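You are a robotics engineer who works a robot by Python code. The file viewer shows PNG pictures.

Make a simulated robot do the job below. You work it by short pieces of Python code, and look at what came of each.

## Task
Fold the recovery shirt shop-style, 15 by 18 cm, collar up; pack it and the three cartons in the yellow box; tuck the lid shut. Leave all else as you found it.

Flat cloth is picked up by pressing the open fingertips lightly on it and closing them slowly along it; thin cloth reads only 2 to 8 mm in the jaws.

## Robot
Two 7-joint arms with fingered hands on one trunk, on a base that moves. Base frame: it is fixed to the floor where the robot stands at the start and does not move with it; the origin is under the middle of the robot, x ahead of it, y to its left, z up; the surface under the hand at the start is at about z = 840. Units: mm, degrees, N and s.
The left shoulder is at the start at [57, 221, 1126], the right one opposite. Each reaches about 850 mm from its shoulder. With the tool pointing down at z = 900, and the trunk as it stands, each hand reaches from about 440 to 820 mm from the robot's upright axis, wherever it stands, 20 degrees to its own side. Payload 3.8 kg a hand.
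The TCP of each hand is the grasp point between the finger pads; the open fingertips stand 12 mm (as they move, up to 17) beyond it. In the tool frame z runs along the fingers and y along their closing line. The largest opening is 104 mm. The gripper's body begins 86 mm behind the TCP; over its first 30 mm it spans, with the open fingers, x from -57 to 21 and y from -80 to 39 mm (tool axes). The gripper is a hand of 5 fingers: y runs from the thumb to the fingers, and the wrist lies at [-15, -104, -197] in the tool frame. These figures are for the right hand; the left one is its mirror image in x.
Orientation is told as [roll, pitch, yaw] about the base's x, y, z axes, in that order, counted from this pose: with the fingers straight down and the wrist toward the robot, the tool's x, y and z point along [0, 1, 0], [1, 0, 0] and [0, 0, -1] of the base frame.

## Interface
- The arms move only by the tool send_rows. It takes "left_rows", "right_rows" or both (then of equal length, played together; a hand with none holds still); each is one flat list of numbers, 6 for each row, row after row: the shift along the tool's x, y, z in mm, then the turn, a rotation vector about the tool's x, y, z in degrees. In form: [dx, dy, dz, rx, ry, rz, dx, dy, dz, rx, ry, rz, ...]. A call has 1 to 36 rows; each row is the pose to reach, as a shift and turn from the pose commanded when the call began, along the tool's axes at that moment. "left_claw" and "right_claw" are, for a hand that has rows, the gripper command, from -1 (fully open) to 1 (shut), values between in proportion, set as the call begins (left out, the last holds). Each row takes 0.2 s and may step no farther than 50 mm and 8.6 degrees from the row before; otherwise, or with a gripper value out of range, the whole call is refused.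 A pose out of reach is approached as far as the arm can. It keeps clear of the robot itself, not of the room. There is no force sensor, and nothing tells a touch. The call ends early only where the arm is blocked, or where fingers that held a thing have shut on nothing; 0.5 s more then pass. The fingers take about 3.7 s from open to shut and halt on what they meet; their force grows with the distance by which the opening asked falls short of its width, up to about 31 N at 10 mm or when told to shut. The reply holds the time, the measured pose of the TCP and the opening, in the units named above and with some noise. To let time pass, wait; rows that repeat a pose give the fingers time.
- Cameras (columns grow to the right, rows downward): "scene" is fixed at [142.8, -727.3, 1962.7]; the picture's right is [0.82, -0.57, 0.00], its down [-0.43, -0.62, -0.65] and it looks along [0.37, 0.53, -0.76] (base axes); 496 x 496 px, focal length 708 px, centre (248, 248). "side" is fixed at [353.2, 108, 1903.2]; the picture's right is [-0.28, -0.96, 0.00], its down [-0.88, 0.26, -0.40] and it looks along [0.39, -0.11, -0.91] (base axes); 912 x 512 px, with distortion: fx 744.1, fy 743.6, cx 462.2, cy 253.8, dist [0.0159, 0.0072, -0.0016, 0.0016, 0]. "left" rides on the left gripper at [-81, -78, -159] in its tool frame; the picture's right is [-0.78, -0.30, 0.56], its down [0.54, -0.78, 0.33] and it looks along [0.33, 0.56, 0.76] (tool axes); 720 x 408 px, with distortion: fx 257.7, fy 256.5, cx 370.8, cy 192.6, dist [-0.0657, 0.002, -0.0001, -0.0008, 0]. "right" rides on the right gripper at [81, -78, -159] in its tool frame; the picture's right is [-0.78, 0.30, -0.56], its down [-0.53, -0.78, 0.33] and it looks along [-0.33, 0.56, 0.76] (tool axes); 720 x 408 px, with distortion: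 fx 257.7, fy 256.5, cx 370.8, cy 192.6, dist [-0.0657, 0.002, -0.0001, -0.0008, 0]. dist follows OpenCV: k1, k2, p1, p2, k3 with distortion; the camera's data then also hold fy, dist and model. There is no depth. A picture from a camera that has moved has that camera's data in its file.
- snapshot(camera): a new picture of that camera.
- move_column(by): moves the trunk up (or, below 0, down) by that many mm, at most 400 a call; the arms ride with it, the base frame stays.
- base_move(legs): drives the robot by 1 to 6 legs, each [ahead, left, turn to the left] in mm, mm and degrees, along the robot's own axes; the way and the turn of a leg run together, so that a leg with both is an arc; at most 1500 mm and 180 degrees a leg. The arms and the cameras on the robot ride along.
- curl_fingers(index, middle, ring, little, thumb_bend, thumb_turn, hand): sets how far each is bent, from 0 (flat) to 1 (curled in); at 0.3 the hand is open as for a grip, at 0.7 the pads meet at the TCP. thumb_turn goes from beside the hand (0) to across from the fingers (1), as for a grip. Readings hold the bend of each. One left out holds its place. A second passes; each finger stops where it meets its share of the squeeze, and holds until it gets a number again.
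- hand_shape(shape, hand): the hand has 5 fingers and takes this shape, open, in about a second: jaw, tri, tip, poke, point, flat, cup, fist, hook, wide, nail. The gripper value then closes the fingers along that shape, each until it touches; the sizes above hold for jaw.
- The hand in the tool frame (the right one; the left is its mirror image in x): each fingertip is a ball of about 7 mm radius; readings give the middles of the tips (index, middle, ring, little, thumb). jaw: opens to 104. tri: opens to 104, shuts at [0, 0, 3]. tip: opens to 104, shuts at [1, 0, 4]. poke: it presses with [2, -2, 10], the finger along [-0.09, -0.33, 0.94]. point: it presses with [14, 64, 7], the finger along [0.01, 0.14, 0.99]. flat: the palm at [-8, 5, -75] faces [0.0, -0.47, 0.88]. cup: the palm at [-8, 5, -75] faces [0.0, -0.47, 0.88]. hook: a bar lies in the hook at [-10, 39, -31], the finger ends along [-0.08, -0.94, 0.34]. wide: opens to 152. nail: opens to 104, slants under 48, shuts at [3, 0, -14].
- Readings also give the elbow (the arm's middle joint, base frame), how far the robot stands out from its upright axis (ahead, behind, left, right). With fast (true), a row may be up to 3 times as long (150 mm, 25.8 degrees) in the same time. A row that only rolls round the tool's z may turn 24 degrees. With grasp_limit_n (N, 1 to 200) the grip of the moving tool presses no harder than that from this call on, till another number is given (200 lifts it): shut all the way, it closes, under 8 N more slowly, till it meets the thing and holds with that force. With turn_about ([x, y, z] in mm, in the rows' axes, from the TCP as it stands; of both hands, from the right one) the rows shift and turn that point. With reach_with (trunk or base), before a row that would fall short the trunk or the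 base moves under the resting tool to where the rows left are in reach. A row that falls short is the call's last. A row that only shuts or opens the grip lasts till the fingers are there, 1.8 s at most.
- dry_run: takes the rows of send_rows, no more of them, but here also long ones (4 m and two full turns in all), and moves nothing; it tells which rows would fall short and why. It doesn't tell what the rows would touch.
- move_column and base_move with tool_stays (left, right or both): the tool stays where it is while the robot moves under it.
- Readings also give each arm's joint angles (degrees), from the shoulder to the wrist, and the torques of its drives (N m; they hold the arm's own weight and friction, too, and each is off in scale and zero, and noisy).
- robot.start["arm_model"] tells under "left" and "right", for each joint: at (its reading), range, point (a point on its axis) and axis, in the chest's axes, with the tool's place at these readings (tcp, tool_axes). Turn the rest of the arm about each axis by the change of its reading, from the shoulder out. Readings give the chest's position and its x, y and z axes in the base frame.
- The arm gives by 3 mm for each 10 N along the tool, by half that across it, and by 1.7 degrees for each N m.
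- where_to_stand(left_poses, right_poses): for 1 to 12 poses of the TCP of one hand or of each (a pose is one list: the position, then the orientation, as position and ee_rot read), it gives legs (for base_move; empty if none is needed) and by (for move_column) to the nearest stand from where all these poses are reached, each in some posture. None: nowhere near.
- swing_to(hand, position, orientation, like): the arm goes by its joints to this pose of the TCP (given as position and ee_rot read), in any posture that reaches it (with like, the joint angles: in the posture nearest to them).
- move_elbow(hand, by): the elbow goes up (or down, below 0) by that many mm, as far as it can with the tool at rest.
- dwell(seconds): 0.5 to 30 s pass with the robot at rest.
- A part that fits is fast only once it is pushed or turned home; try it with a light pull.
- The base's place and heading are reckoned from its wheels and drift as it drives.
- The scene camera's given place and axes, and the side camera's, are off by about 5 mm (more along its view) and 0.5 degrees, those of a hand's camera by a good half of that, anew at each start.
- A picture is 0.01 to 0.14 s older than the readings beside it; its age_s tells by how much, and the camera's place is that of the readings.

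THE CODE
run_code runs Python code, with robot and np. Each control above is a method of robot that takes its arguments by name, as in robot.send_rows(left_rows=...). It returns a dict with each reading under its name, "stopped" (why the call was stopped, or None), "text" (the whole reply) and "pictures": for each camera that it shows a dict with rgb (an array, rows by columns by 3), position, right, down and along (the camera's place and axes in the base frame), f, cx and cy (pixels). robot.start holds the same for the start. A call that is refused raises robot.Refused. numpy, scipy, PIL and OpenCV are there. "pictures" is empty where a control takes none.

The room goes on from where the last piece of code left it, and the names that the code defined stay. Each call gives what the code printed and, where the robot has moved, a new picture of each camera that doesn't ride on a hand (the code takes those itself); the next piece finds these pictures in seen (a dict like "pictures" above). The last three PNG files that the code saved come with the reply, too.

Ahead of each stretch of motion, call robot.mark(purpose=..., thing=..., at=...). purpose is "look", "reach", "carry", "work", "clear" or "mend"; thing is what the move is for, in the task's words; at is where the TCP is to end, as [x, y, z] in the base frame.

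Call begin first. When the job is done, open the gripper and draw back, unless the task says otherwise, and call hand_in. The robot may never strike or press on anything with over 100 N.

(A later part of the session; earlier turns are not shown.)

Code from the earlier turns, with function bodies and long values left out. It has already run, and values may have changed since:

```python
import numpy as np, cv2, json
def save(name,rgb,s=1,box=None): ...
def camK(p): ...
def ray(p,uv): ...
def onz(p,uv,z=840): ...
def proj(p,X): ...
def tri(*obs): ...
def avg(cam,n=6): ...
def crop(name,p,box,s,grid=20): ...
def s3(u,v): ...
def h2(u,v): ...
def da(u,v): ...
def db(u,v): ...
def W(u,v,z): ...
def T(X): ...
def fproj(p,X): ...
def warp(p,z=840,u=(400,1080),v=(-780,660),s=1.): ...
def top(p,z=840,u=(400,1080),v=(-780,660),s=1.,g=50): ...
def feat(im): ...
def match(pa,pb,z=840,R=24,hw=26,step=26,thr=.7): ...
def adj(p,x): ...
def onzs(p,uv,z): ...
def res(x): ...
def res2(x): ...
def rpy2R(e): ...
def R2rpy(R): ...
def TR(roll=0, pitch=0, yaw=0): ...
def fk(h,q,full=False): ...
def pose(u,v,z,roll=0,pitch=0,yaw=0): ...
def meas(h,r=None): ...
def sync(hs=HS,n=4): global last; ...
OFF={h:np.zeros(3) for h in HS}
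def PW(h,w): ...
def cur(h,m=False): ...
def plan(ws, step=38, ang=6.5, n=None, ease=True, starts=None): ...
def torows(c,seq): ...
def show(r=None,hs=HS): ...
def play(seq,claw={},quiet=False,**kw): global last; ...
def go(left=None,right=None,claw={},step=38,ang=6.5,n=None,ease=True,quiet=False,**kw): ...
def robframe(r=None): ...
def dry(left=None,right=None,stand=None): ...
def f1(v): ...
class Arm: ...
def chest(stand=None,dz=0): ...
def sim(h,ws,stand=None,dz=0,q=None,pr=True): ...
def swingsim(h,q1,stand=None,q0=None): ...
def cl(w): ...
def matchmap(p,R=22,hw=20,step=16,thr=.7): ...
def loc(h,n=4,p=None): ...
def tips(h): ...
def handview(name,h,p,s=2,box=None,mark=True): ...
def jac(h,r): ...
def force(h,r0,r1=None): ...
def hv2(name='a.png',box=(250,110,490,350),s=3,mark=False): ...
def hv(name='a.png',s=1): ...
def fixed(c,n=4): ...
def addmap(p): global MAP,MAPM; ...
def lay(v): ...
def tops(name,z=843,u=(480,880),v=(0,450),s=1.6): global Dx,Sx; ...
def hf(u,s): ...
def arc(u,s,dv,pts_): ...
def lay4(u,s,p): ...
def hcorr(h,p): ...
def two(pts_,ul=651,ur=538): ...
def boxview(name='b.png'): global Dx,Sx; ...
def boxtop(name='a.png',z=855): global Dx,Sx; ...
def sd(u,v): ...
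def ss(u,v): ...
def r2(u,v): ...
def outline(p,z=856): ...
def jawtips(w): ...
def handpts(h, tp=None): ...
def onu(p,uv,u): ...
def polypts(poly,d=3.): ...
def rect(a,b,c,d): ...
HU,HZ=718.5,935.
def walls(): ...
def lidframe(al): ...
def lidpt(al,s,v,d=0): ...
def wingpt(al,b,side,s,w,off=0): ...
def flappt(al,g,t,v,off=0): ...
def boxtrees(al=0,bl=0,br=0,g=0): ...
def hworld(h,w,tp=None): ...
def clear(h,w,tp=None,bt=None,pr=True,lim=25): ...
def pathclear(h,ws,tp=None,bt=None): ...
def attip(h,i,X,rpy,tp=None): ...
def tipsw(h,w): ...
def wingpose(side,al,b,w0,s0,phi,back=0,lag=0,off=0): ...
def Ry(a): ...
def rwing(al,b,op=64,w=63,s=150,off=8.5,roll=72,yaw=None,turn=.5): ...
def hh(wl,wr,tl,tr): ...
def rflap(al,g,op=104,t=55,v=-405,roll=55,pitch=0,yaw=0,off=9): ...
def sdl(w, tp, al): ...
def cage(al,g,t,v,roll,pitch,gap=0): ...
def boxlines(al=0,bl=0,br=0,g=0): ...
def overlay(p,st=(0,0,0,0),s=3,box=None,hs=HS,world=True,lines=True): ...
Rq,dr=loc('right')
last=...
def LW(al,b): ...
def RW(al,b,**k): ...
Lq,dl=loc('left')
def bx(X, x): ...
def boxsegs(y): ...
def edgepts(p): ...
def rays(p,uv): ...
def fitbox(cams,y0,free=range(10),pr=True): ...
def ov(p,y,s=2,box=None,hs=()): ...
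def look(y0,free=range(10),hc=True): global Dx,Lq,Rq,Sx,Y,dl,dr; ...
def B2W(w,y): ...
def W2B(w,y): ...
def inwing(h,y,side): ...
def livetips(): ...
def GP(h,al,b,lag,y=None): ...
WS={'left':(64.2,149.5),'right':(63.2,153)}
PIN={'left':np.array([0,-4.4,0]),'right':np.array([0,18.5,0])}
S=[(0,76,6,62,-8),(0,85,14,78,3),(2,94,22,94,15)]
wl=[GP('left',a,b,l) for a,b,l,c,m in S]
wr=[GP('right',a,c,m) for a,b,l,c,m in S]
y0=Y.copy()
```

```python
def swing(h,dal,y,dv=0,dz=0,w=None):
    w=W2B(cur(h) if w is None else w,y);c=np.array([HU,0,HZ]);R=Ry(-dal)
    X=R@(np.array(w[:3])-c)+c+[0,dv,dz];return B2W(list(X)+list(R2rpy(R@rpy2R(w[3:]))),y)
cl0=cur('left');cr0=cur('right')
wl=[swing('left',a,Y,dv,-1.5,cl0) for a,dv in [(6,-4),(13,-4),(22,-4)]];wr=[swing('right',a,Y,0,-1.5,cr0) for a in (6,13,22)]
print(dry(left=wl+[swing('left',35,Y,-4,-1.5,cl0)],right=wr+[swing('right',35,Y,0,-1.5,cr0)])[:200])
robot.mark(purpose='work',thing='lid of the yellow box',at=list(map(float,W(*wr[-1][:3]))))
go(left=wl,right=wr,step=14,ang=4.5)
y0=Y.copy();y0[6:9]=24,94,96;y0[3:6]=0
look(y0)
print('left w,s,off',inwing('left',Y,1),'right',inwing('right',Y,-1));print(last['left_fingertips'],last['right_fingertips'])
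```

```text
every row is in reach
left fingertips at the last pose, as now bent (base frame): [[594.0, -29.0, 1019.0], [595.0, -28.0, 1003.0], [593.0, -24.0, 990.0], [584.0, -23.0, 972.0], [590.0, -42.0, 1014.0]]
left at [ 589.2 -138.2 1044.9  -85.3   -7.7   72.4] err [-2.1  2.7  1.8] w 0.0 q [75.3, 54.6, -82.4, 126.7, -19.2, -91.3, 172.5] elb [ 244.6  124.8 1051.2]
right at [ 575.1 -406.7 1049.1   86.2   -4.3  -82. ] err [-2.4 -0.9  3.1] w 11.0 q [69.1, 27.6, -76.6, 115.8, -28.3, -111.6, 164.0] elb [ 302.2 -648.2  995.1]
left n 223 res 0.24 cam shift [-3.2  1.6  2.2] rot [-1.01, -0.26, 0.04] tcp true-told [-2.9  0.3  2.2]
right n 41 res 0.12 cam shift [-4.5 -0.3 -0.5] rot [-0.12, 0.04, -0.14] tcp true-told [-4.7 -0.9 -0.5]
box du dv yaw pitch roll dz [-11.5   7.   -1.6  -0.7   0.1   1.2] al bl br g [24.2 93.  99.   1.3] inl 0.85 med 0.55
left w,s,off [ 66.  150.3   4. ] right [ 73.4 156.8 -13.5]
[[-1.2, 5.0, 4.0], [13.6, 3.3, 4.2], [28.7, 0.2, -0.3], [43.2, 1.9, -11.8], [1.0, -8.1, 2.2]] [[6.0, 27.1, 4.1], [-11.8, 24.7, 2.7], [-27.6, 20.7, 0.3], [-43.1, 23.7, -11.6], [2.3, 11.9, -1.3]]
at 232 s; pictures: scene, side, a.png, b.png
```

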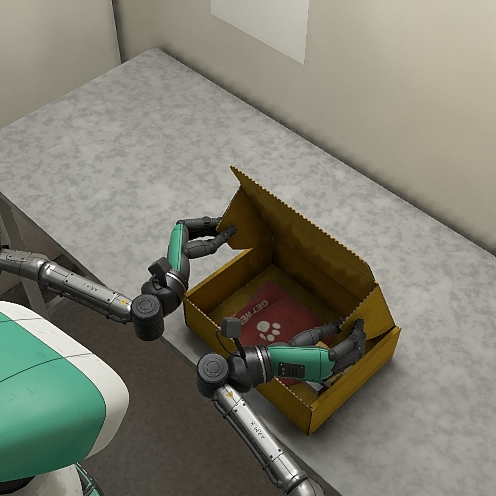

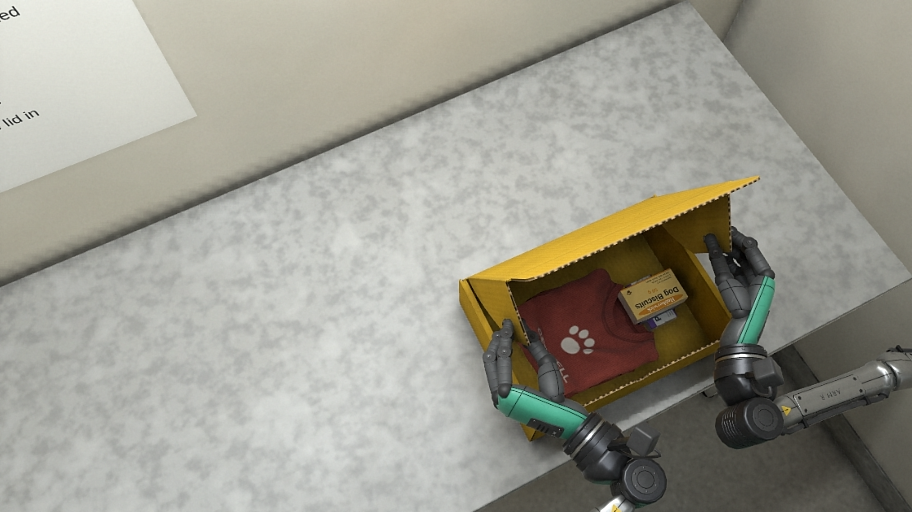

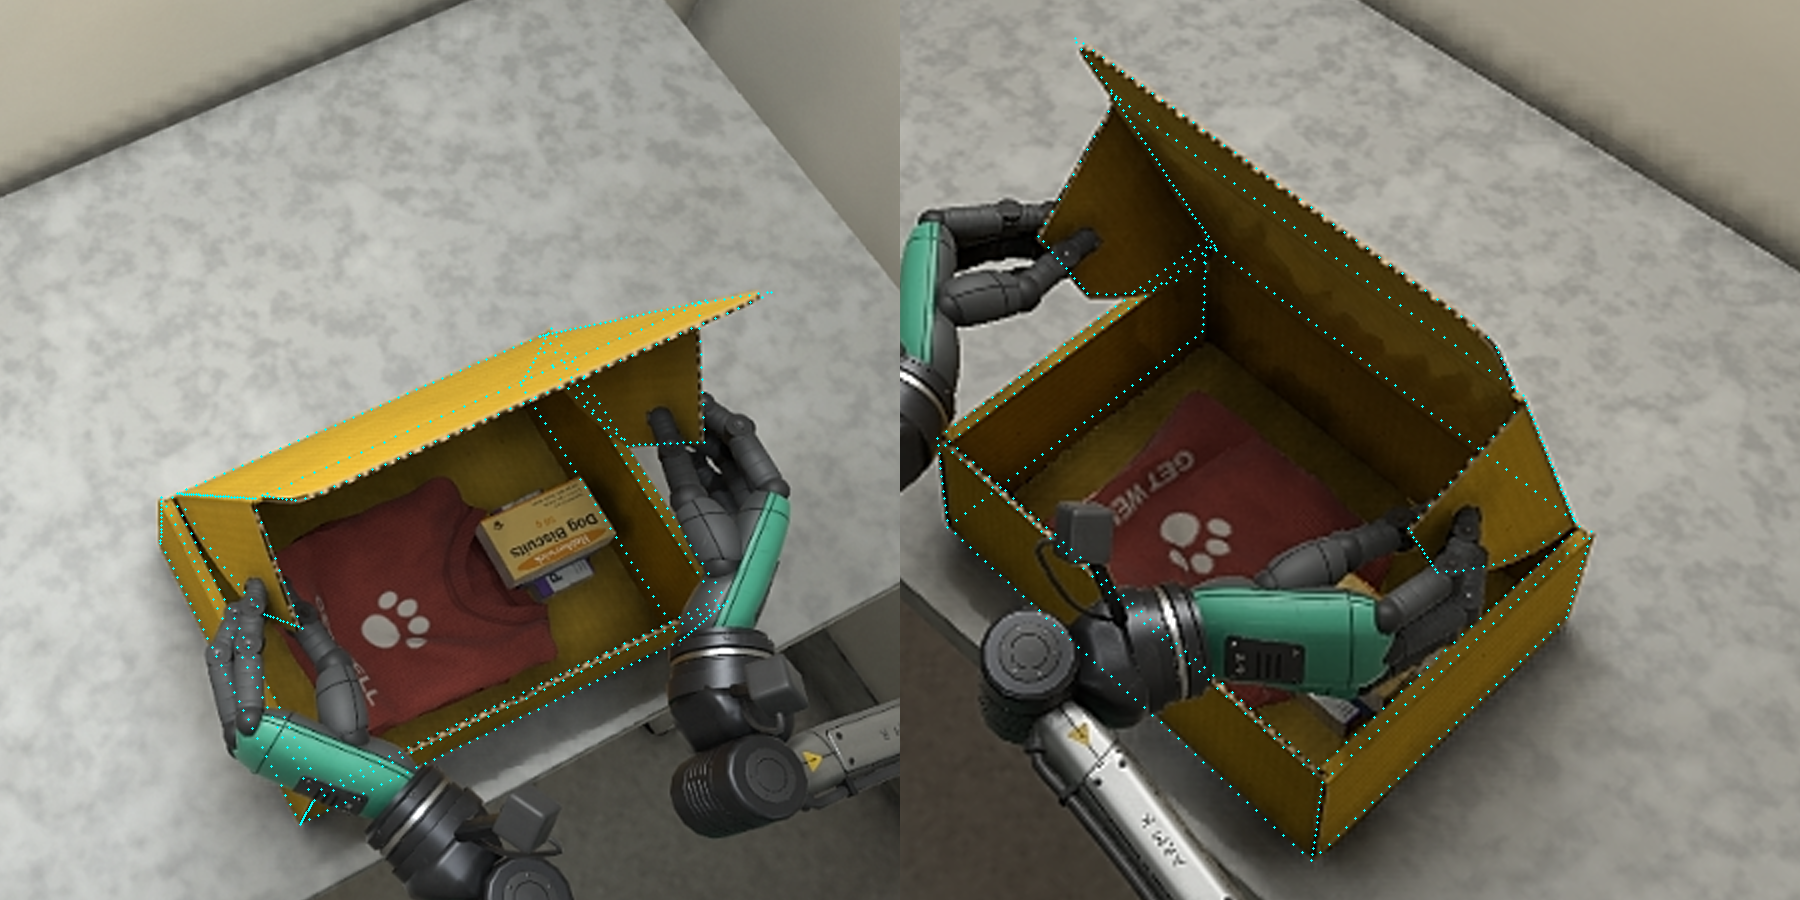

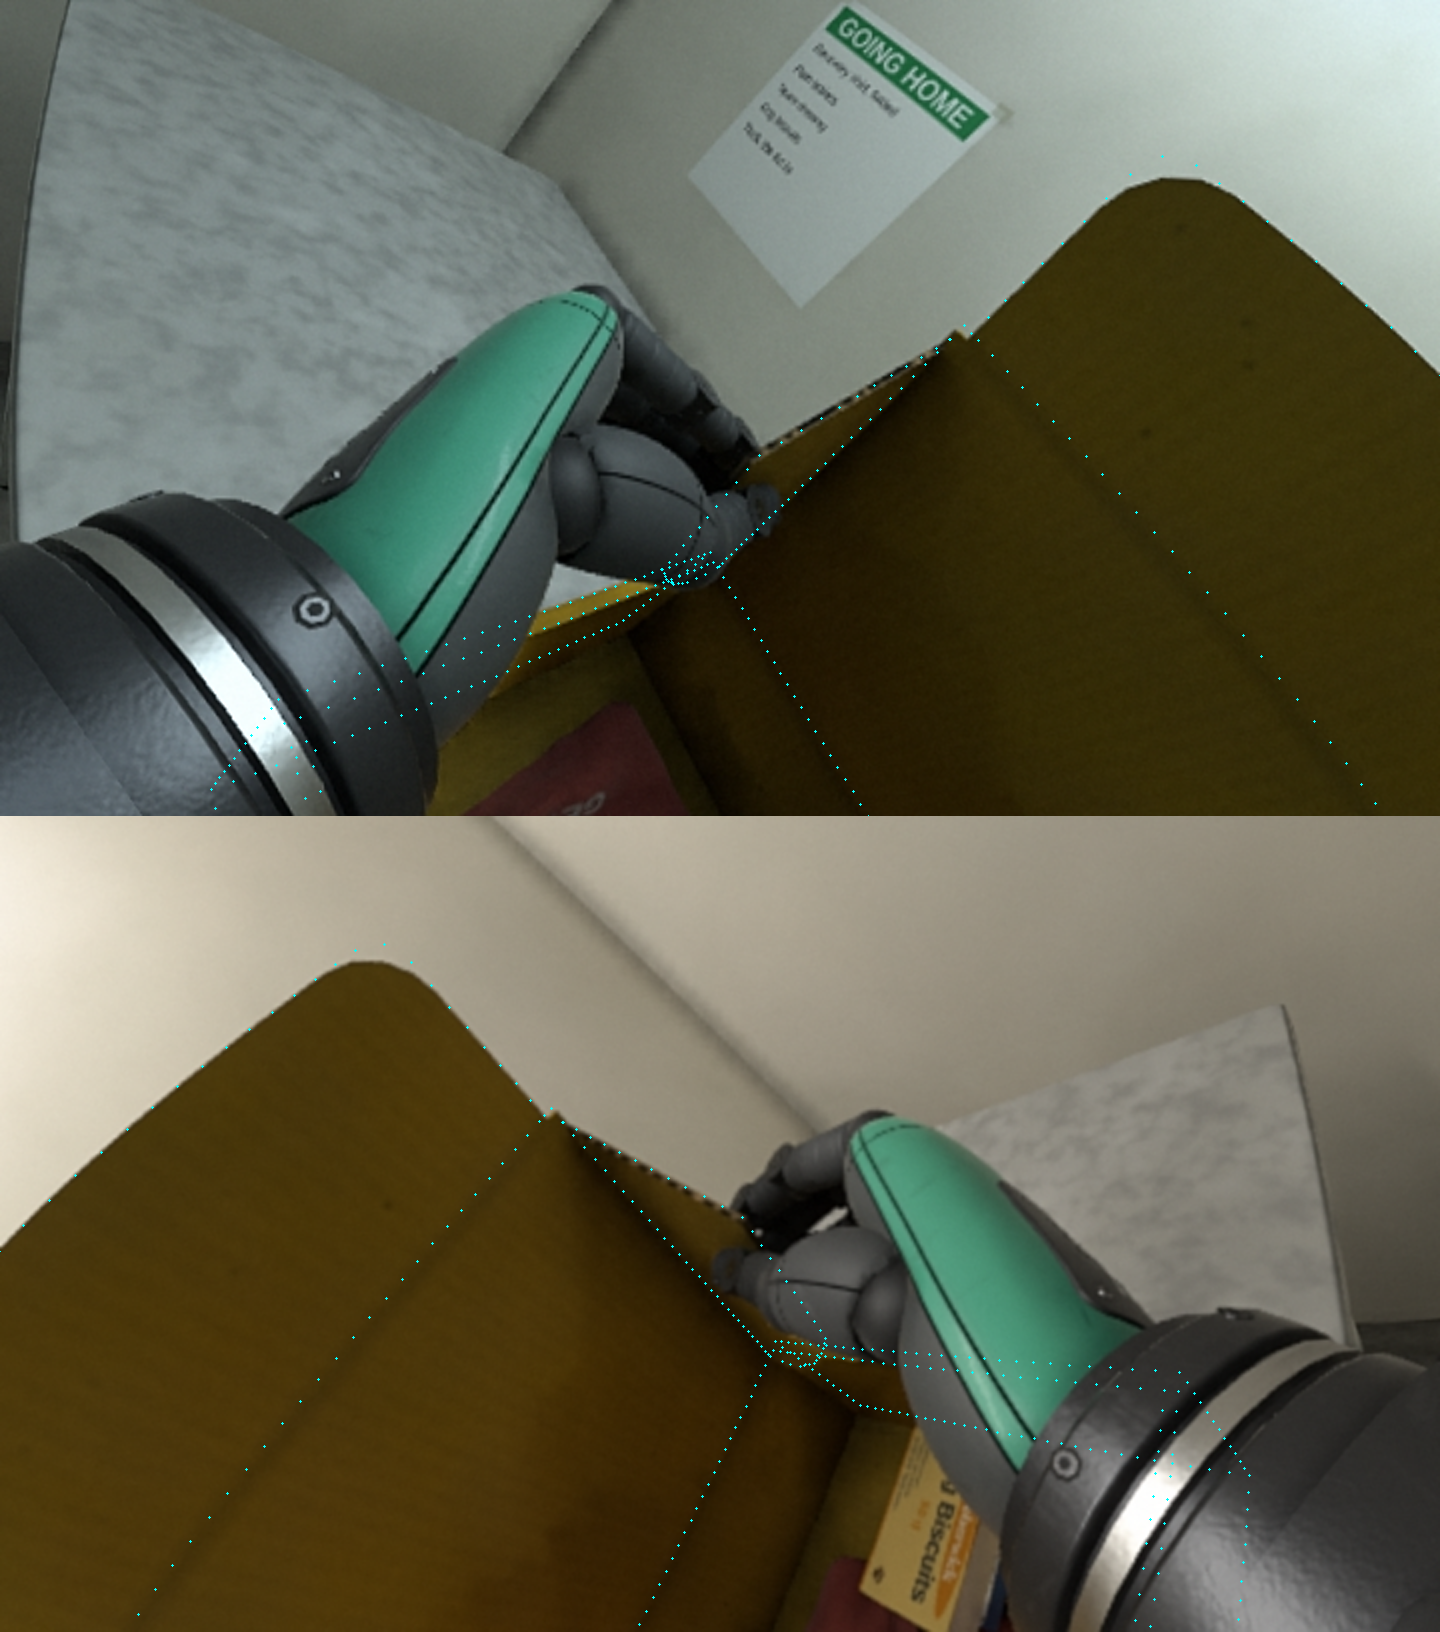

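```python
if dl is not None: OFF['left']=-dl
if dr is not None: OFF['right']=-dr
cl0=cur('left');cr0=cur('right')
wl=[swing('left',a,Y,0,-1,cl0) for a in (7,14)];wr=[swing('right',a,Y,-1.5,-1,cr0) for a in (7,14)]
bt=boxtrees(38,93,97,0);clear('left',W2B(wl[-1],Y),None,bt);clear('right',W2B(wr[-1],Y),None,bt)
go(left=wl,right=wr,step=14,ang=4.5)
y0=Y.copy();y0[6:9]=38,94,96;y0[3:6]=0
look(y0)
print('left w,s,off',inwing('left',Y,1),'right',inwing('right',Y,-1));print(last['left_fingertips'],last['right_fingertips'])
```

```text
[ 577 -147 1013  -99  -11   76] {'walls': (8.4, 'palm'), 'wingL': (-3.3, 'f0')}
[ 569 -413 1010  100   -7  -81] {'walls': (6.0, 'palm'), 'wingR': (-3.3, 'thumb')}
left at [ 567.6 -138.  1013.8  -98.6  -11.1   74.5] err [-1.5  1.8  0.6] w 0.0 q [33.9, 45.2, -53.2, 121.9, -56.2, -78.5, 172.2] elb [174.9  95.1 931.9]
right at [ 552.3 -406.  1013.6  100.    -6.6  -83.2] err [-2.1 -0.6  3.9] w 11.2 q [57.0, 27.6, -78.7, 111.8, -51.9, -107.0, 172.6] elb [ 268.5 -648.1  948. ]
left n 99 res 0.32 cam shift [-1.1  3.6  3.2] rot [-1.47, -0.54, 0.12] tcp true-told [-0.8  3.   4. ]
right n 58 res 0.17 cam shift [-4.9 -0.1 -1.8] rot [-0.23, 0.04, -0.08] tcp true-told [-5.  -0.6 -1.6]
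box du dv yaw pitch roll dz [-9.5  5.8 -2.  -0.8  0.1  1.3] al bl br g [38.6 91.1 98.4  0.6] inl 0.87 med 0.57
left w,s,off [ 65.2 153.1   2.5] right [ 73.2 156.7 -15.4]
[[-3.7, 4.6, 4.3], [13.3, 3.4, 3.4], [28.7, 0.2, -0.3], [43.2, 1.9, -11.8], [0.7, -8.7, 2.3]] [[6.0, 27.1, 4.1], [-10.8, 24.8, 3.6], [-27.1, 21.9, -0.1], [-43.1, 23.7, -11.6], [2.3, 11.9, -1.3]]
at 233 s; pictures: scene, side, a.png, b.png
```

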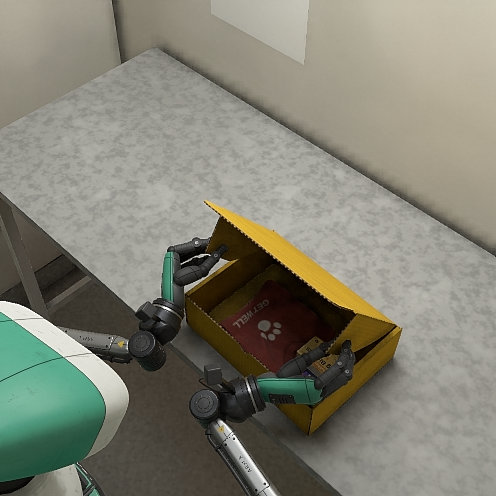

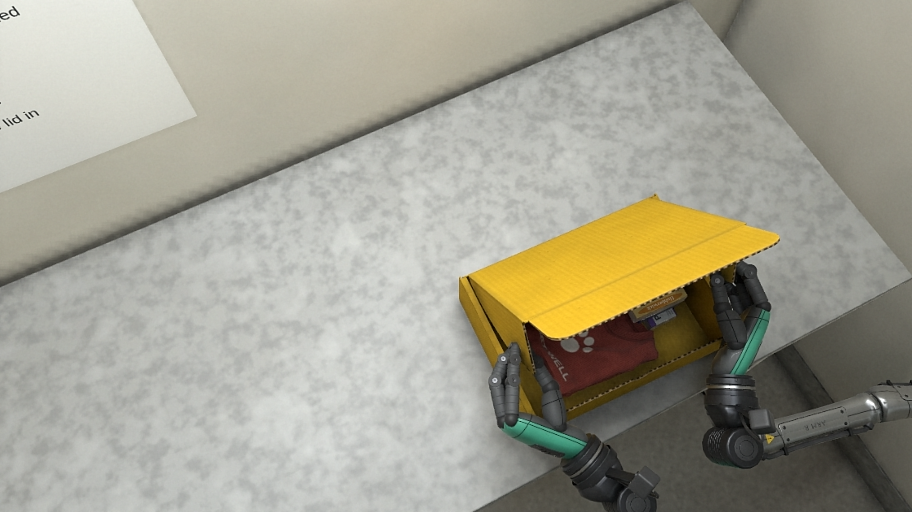

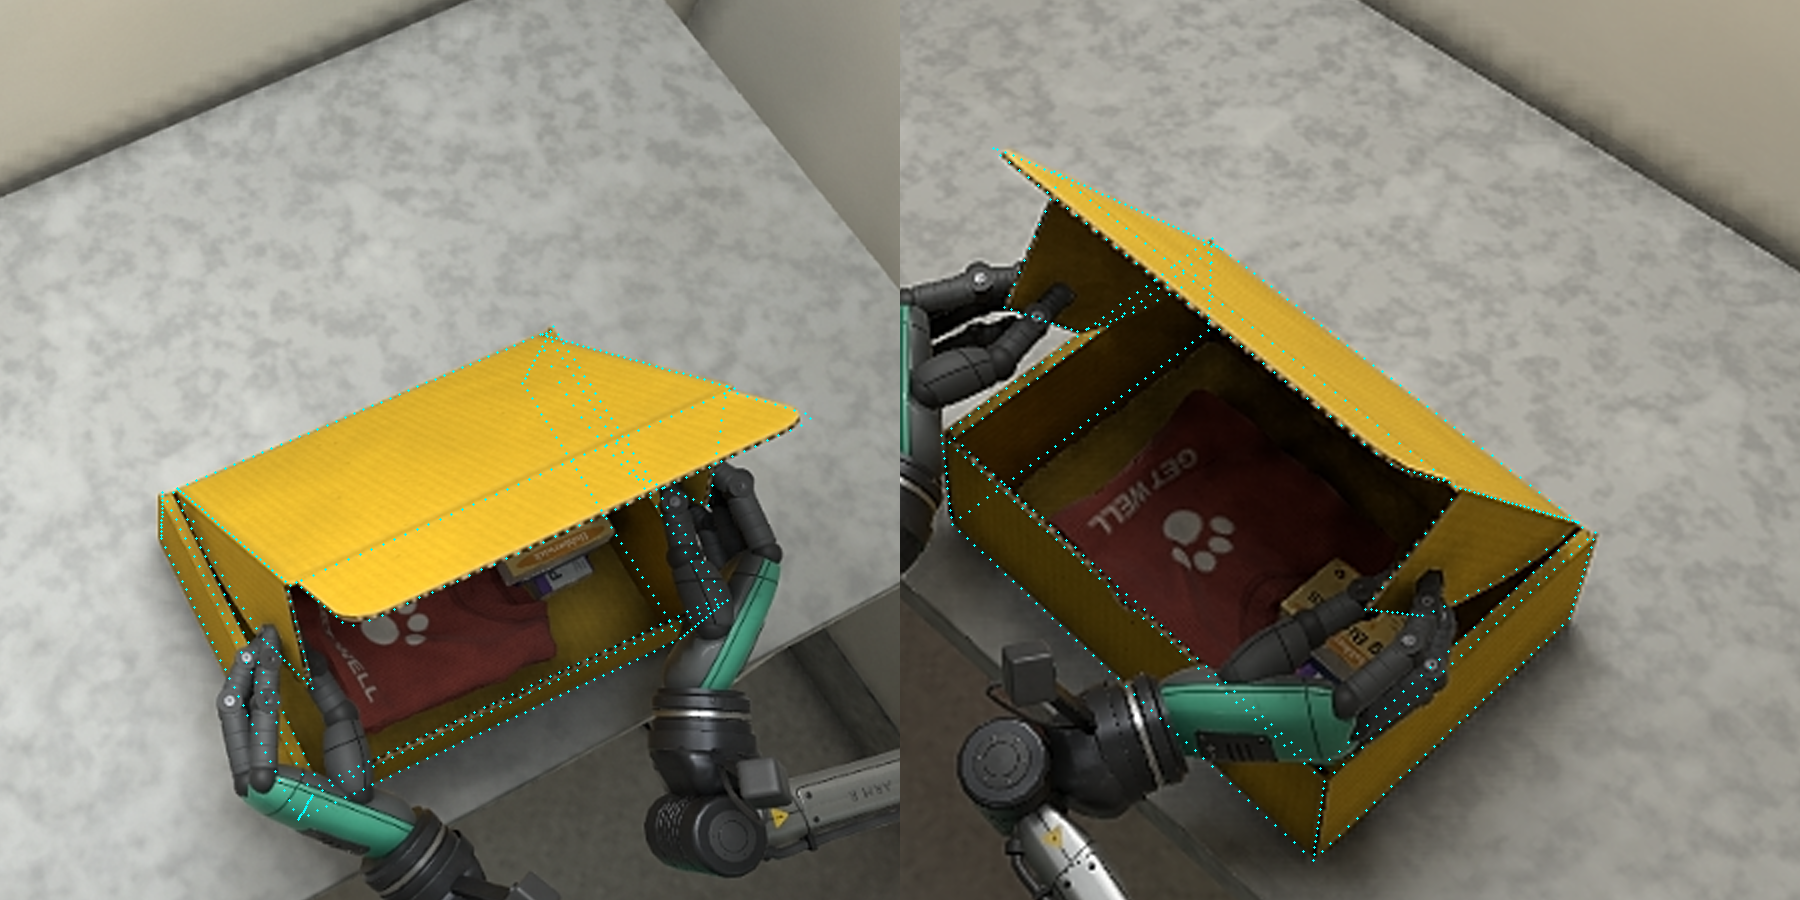

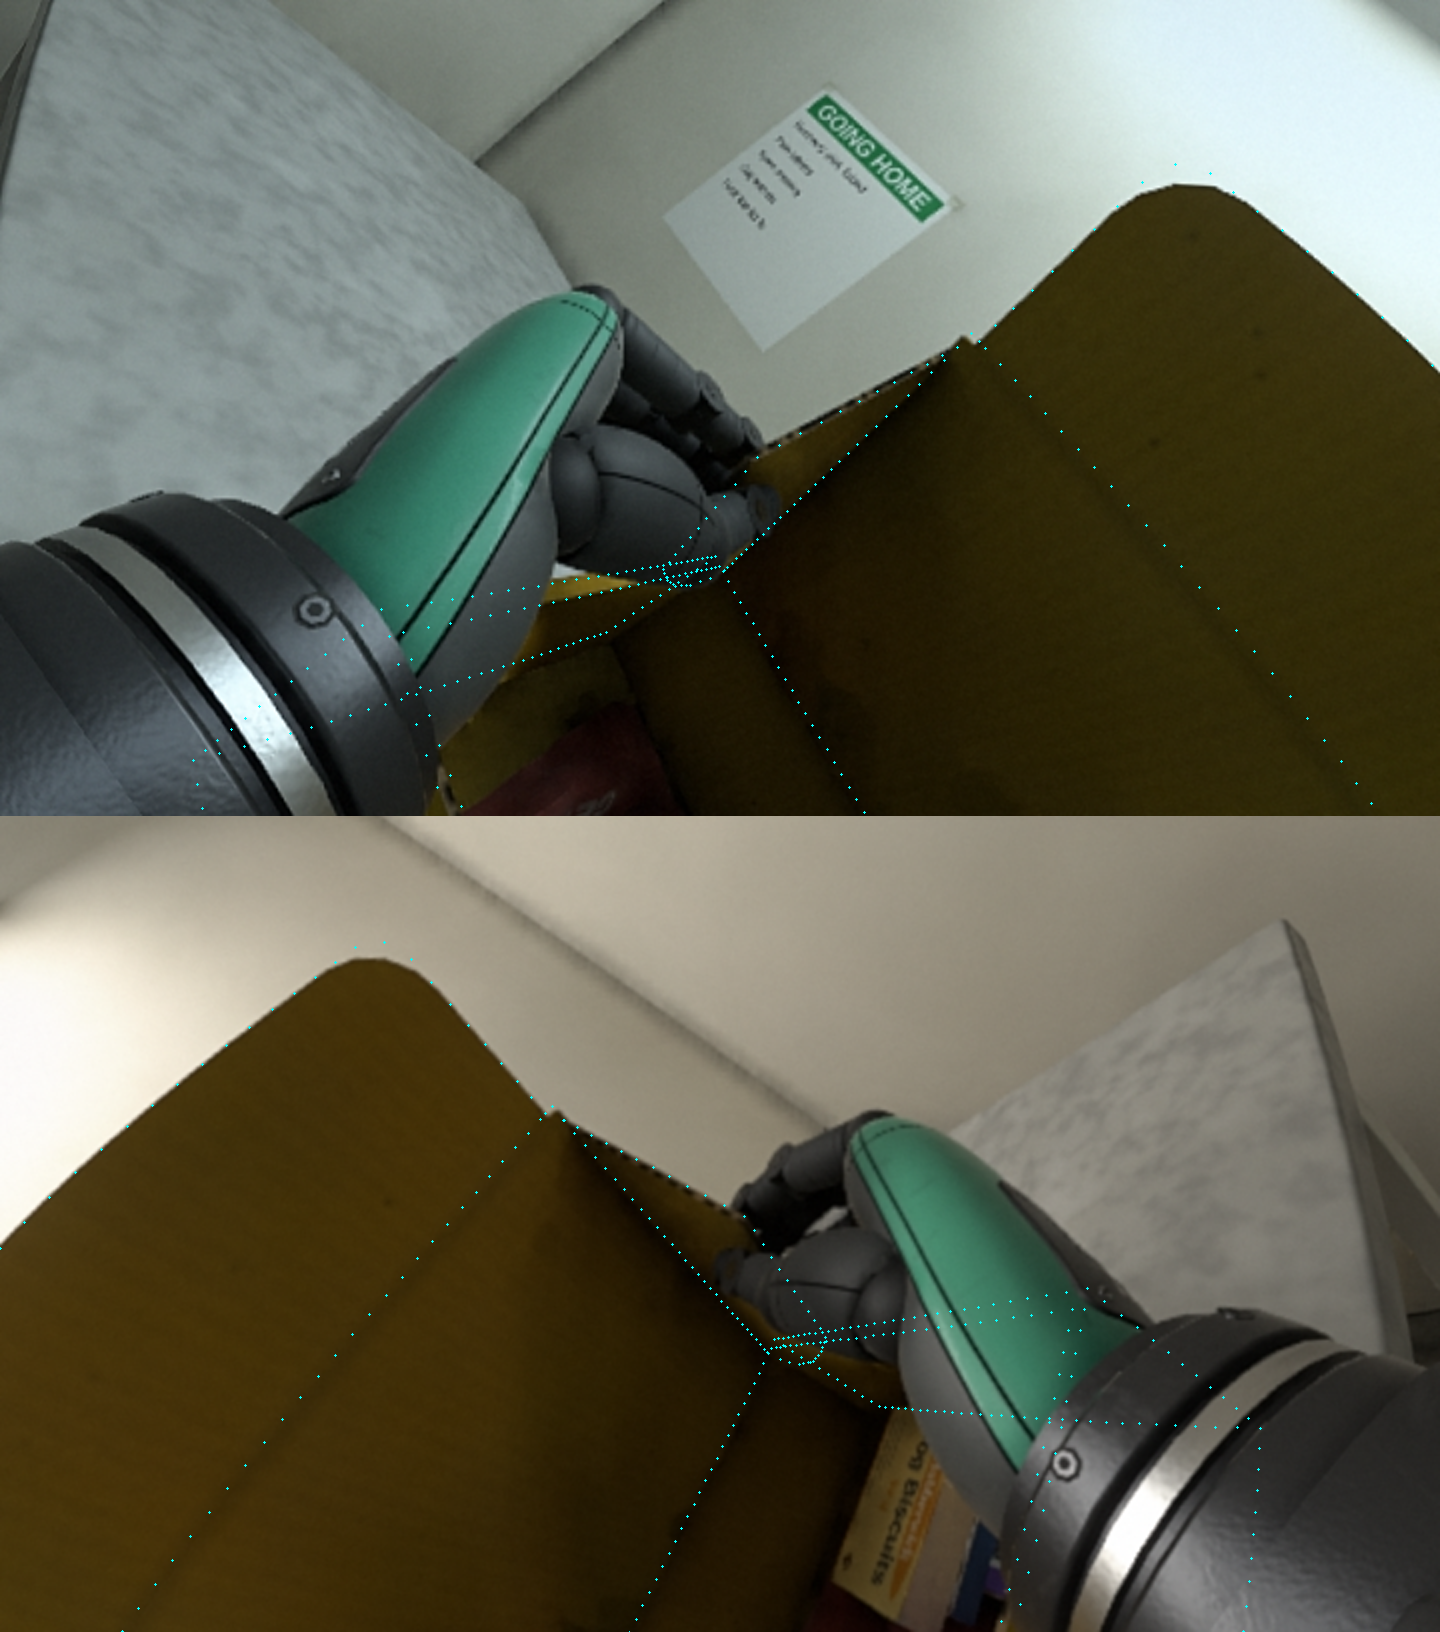

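```python
OFF['left']=-dl;OFF['right']=-dr
AL=Y[6];wlB=W2B(cur('left',True),Y)
for roll,vv in ((35,-300),(45,-300),(50,-330)):
    print('roll',roll,vv);WF=[]
    for g,t,pi in [(0,62,8),(25,62,8),(50,60,5),(75,57,0),(95,53,-4),(112,48,-6)]:
        w=rflap(AL,g,t=t,pitch=pi,roll=roll,v=vv);WF.append(B2W(w,Y));o=clear('right',w,jawtips(104),boxtrees(AL,92,90,g),pr=False);print(g,hh(wlB,w,None,jawtips(104)),o['lid'],o['flap'])
    sim('right',WF,q=[80,40,-40,90,80,-70,60])
```

```text
roll 35 -300
0 (191, 'thumb', 'thumb') (53.7, 'thumb') (0.1, 'thumb')
25 (173, 'cam', 'thumb') (46.3, 'f2') (0.1, 'thumb')
50 (157, 'cam', 'thumb') (29.1, 'f2') (-0.0, 'thumb')
75 (146, 'thumb', 'thumb') (18.6, 'palm') (0.0, 'thumb')
95 (138, 'thumb', 'thumb') (11.9, 'palm') (0.1, 'thumb')
112 (135, 'thumb', 'thumb') (11.0, 'palm') (0.0, 'thumb')
[ 596 -296 1159   35    8   -2] e0 m34(j6) [101  24 -58  82  75 -81  71] elb [ 339 -634 1151] wr [ 515 -418 1326]
[ 577 -295 1140   35    8   -2] e0 m35(j6) [ 99  28 -60  89  75 -80  75] elb [ 333 -651 1143] wr [ 495 -417 1308]
[ 569 -295 1118   35    5   -2] e0 m38(j6) [ 95  30 -59  96  70 -77  77] elb [ 328 -663 1123] wr [ 479 -417 1281]
[ 573 -295 1098   35    0   -2] e0 m40(j6) [ 90  31 -57 101  63 -75  77] elb [ 324 -668 1098] wr [ 469 -416 1253]
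[ 583 -296 1087   35   -4   -2] e0 m42(j6) [ 85  30 -55 102  56 -73  75] elb [ 322 -666 1077] wr [ 469 -416 1234]
[ 596 -296 1082   35   -6   -2] e0 m43(j6) [ 82  29 -53 101  53 -72  72] elb [ 322 -659 1064] wr [ 477 -417 1224]
roll 45 -300
0 (191, 'thumb', 'thumb') (53.7, 'thumb') (0.1, 'thumb')
25 (173, 'cam', 'thumb') (43.3, 'palm') (0.1, 'thumb')
50 (157, 'cam', 'thumb') (20.7, 'palm') (-0.0, 'thumb')
75 (146, 'thumb', 'thumb') (5.2, 'palm') (0.0, 'thumb')
95 (138, 'thumb', 'thumb') (-1.3, 'palm') (-1.3, 'palm')
112 (135, 'thumb', 'thumb') (-3.3, 'palm') (-3.3, 'palm')
[ 596 -296 1158   45    8   -2] e0 m39(j6) [ 93  27 -51  87  73 -76  75] elb [ 334 -649 1115] wr [ 511 -443 1302]
[ 577 -296 1140   45    8   -2] e0 m40(j6) [ 90  30 -52  94  72 -75  78] elb [ 327 -664 1104] wr [ 491 -442 1283]
[ 569 -295 1118   45    5   -2] e0 m43(j6) [ 86  32 -51 100  68 -72  79] elb [ 319 -674 1084] wr [ 476 -442 1257]
[ 573 -296 1098   45    0   -2] e0 m40(j4) [ 80  33 -49 104  61 -69  78] elb [ 312 -677 1059] wr [ 468 -441 1228]
[ 583 -296 1087   45   -4   -2] e0 m39(j4) [ 75  31 -47 105  55 -67  75] elb [ 308 -672 1040] wr [ 470 -441 1209]
[ 596 -296 1081   45   -6   -2] e0 m41(j4) [ 73  30 -45 103  53 -66  72] elb [ 308 -665 1029] wr [ 479 -442 1200]
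roll 50 -330
0 (212, 'cam', 'thumb') (53.7, 'thumb') (0.1, 'thumb')
25 (191, 'cam', 'thumb') (36.3, 'palm') (0.1, 'thumb')
50 (176, 'cam', 'thumb') (14.0, 'palm') (-0.0, 'thumb')
75 (172, 'thumb', 'thumb') (-2.0, 'palm') (-2.1, 'palm')
95 (165, 'thumb', 'thumb') (-9.7, 'palm') (-9.7, 'palm')
112 (162, 'thumb', 'thumb') (-11.4, 'palm') (-11.5, 'palm')
[ 595 -327 1158   50    8   -2] e0 m41(j6) [ 88  32 -46  91  75 -74  74] elb [ 321 -674 1095] wr [ 507 -484 1288]
[ 575 -326 1140   50    8   -2] e0 m43(j6) [ 84  35 -47  98  74 -72  77] elb [ 311 -688 1082] wr [ 488 -483 1270]
[ 567 -326 1118   50    5   -2] e0 m40(j4) [ 79  37 -46 104  70 -69  78] elb [ 300 -697 1063] wr [ 473 -482 1243]
[ 571 -326 1098   50    0   -2] e0 m37(j4) [ 73  37 -44 107  64 -65  76] elb [ 291 -700 1040] wr [ 467 -482 1215]
[ 582 -326 1086   50   -4   -2] e0 m37(j4) [ 69  36 -42 107  59 -63  72] elb [ 287 -695 1023] wr [ 470 -482 1196]
[ 595 -327 1081   50   -6   -2] e0 m39(j4) [ 68  35 -40 105  57 -61  69] elb [ 288 -688 1014] wr [ 479 -483 1186]
at 233 s; pictures: none, as the robot has not moved
```

```python
import inspect
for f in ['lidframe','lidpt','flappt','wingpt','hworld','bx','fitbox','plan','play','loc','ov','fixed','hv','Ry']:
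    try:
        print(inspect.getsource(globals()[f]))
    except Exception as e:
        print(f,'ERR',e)
Yb=Y.copy()
look(Y)
print(Y,dl,dr)
show()
print(inwing('left',Y,1),inwing('right',Y,-1))
livetips()
```

```text
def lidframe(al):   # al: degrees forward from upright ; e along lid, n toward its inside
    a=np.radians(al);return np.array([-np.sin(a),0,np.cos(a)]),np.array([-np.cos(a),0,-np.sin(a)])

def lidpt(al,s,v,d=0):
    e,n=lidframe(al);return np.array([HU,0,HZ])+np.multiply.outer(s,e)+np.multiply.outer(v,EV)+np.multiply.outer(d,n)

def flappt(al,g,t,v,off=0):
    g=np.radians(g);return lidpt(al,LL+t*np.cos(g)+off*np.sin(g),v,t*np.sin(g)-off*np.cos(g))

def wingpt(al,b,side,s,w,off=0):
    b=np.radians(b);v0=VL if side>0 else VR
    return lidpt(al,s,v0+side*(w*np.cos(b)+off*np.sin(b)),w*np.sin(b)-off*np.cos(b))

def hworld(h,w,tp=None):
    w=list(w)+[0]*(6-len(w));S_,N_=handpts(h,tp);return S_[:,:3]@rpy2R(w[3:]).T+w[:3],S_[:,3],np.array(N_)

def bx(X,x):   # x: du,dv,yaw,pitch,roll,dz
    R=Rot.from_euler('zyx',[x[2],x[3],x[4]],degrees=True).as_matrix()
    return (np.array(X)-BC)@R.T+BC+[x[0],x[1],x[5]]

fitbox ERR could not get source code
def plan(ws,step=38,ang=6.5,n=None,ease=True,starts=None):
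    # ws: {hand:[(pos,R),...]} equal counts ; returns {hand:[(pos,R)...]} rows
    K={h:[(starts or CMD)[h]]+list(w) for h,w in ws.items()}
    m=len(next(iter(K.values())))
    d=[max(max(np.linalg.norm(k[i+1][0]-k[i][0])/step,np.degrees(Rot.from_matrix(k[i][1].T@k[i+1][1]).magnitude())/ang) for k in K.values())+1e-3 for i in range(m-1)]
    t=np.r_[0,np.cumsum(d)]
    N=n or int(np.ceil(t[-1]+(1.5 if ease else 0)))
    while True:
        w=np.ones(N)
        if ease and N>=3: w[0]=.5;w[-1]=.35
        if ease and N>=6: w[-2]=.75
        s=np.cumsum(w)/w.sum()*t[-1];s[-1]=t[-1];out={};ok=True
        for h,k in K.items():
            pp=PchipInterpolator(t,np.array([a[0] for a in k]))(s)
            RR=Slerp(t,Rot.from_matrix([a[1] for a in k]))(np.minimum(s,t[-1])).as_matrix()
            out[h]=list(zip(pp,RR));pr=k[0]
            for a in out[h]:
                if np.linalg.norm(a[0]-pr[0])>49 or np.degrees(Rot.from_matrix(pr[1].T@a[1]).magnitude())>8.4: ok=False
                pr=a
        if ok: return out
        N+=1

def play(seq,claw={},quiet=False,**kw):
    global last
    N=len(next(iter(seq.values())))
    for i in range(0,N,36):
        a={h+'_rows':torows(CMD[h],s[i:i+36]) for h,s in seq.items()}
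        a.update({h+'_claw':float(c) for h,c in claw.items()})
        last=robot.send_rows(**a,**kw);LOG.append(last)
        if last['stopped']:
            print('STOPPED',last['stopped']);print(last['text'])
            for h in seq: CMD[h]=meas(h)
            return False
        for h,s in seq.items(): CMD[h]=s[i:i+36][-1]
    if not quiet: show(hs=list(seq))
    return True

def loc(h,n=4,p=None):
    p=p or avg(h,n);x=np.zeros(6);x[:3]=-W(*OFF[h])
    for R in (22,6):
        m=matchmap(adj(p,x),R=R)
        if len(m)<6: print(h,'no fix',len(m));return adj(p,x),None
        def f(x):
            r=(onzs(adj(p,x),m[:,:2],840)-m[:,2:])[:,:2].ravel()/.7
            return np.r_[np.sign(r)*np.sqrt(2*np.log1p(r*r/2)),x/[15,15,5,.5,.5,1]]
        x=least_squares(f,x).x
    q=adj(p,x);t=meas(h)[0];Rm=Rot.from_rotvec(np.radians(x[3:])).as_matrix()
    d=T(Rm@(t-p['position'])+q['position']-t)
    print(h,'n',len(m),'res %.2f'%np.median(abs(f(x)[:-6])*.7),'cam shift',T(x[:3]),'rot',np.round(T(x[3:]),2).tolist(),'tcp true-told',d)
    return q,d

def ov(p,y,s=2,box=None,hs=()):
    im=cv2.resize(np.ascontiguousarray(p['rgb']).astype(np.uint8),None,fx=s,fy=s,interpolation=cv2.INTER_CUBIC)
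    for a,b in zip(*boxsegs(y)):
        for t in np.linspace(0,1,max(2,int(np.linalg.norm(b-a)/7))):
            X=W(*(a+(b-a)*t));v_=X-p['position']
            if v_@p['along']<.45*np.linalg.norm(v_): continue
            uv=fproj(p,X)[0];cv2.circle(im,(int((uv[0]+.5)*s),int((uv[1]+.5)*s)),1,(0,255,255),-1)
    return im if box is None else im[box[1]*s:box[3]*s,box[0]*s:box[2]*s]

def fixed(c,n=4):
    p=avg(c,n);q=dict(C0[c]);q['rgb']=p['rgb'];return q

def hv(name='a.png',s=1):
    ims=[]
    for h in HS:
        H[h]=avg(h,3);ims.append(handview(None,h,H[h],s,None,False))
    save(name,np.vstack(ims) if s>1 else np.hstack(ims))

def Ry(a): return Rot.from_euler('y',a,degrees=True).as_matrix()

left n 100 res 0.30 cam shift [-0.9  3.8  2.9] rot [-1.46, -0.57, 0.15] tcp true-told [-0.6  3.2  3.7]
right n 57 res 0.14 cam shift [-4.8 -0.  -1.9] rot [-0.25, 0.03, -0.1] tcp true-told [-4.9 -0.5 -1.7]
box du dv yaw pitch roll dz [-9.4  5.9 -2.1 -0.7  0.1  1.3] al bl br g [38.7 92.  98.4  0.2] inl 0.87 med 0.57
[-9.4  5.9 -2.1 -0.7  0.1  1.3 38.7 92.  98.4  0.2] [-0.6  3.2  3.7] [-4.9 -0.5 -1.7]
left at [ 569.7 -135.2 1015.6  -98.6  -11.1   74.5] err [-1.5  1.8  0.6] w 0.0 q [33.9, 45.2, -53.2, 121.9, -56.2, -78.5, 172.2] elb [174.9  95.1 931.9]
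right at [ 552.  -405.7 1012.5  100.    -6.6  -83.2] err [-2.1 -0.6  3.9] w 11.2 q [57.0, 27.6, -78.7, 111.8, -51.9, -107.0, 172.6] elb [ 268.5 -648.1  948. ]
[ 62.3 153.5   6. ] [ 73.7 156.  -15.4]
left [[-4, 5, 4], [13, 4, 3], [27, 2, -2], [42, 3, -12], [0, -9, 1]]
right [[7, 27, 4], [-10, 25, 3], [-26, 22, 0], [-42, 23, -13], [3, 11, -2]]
at 233 s; pictures: scene, side, a.png, b.png
```

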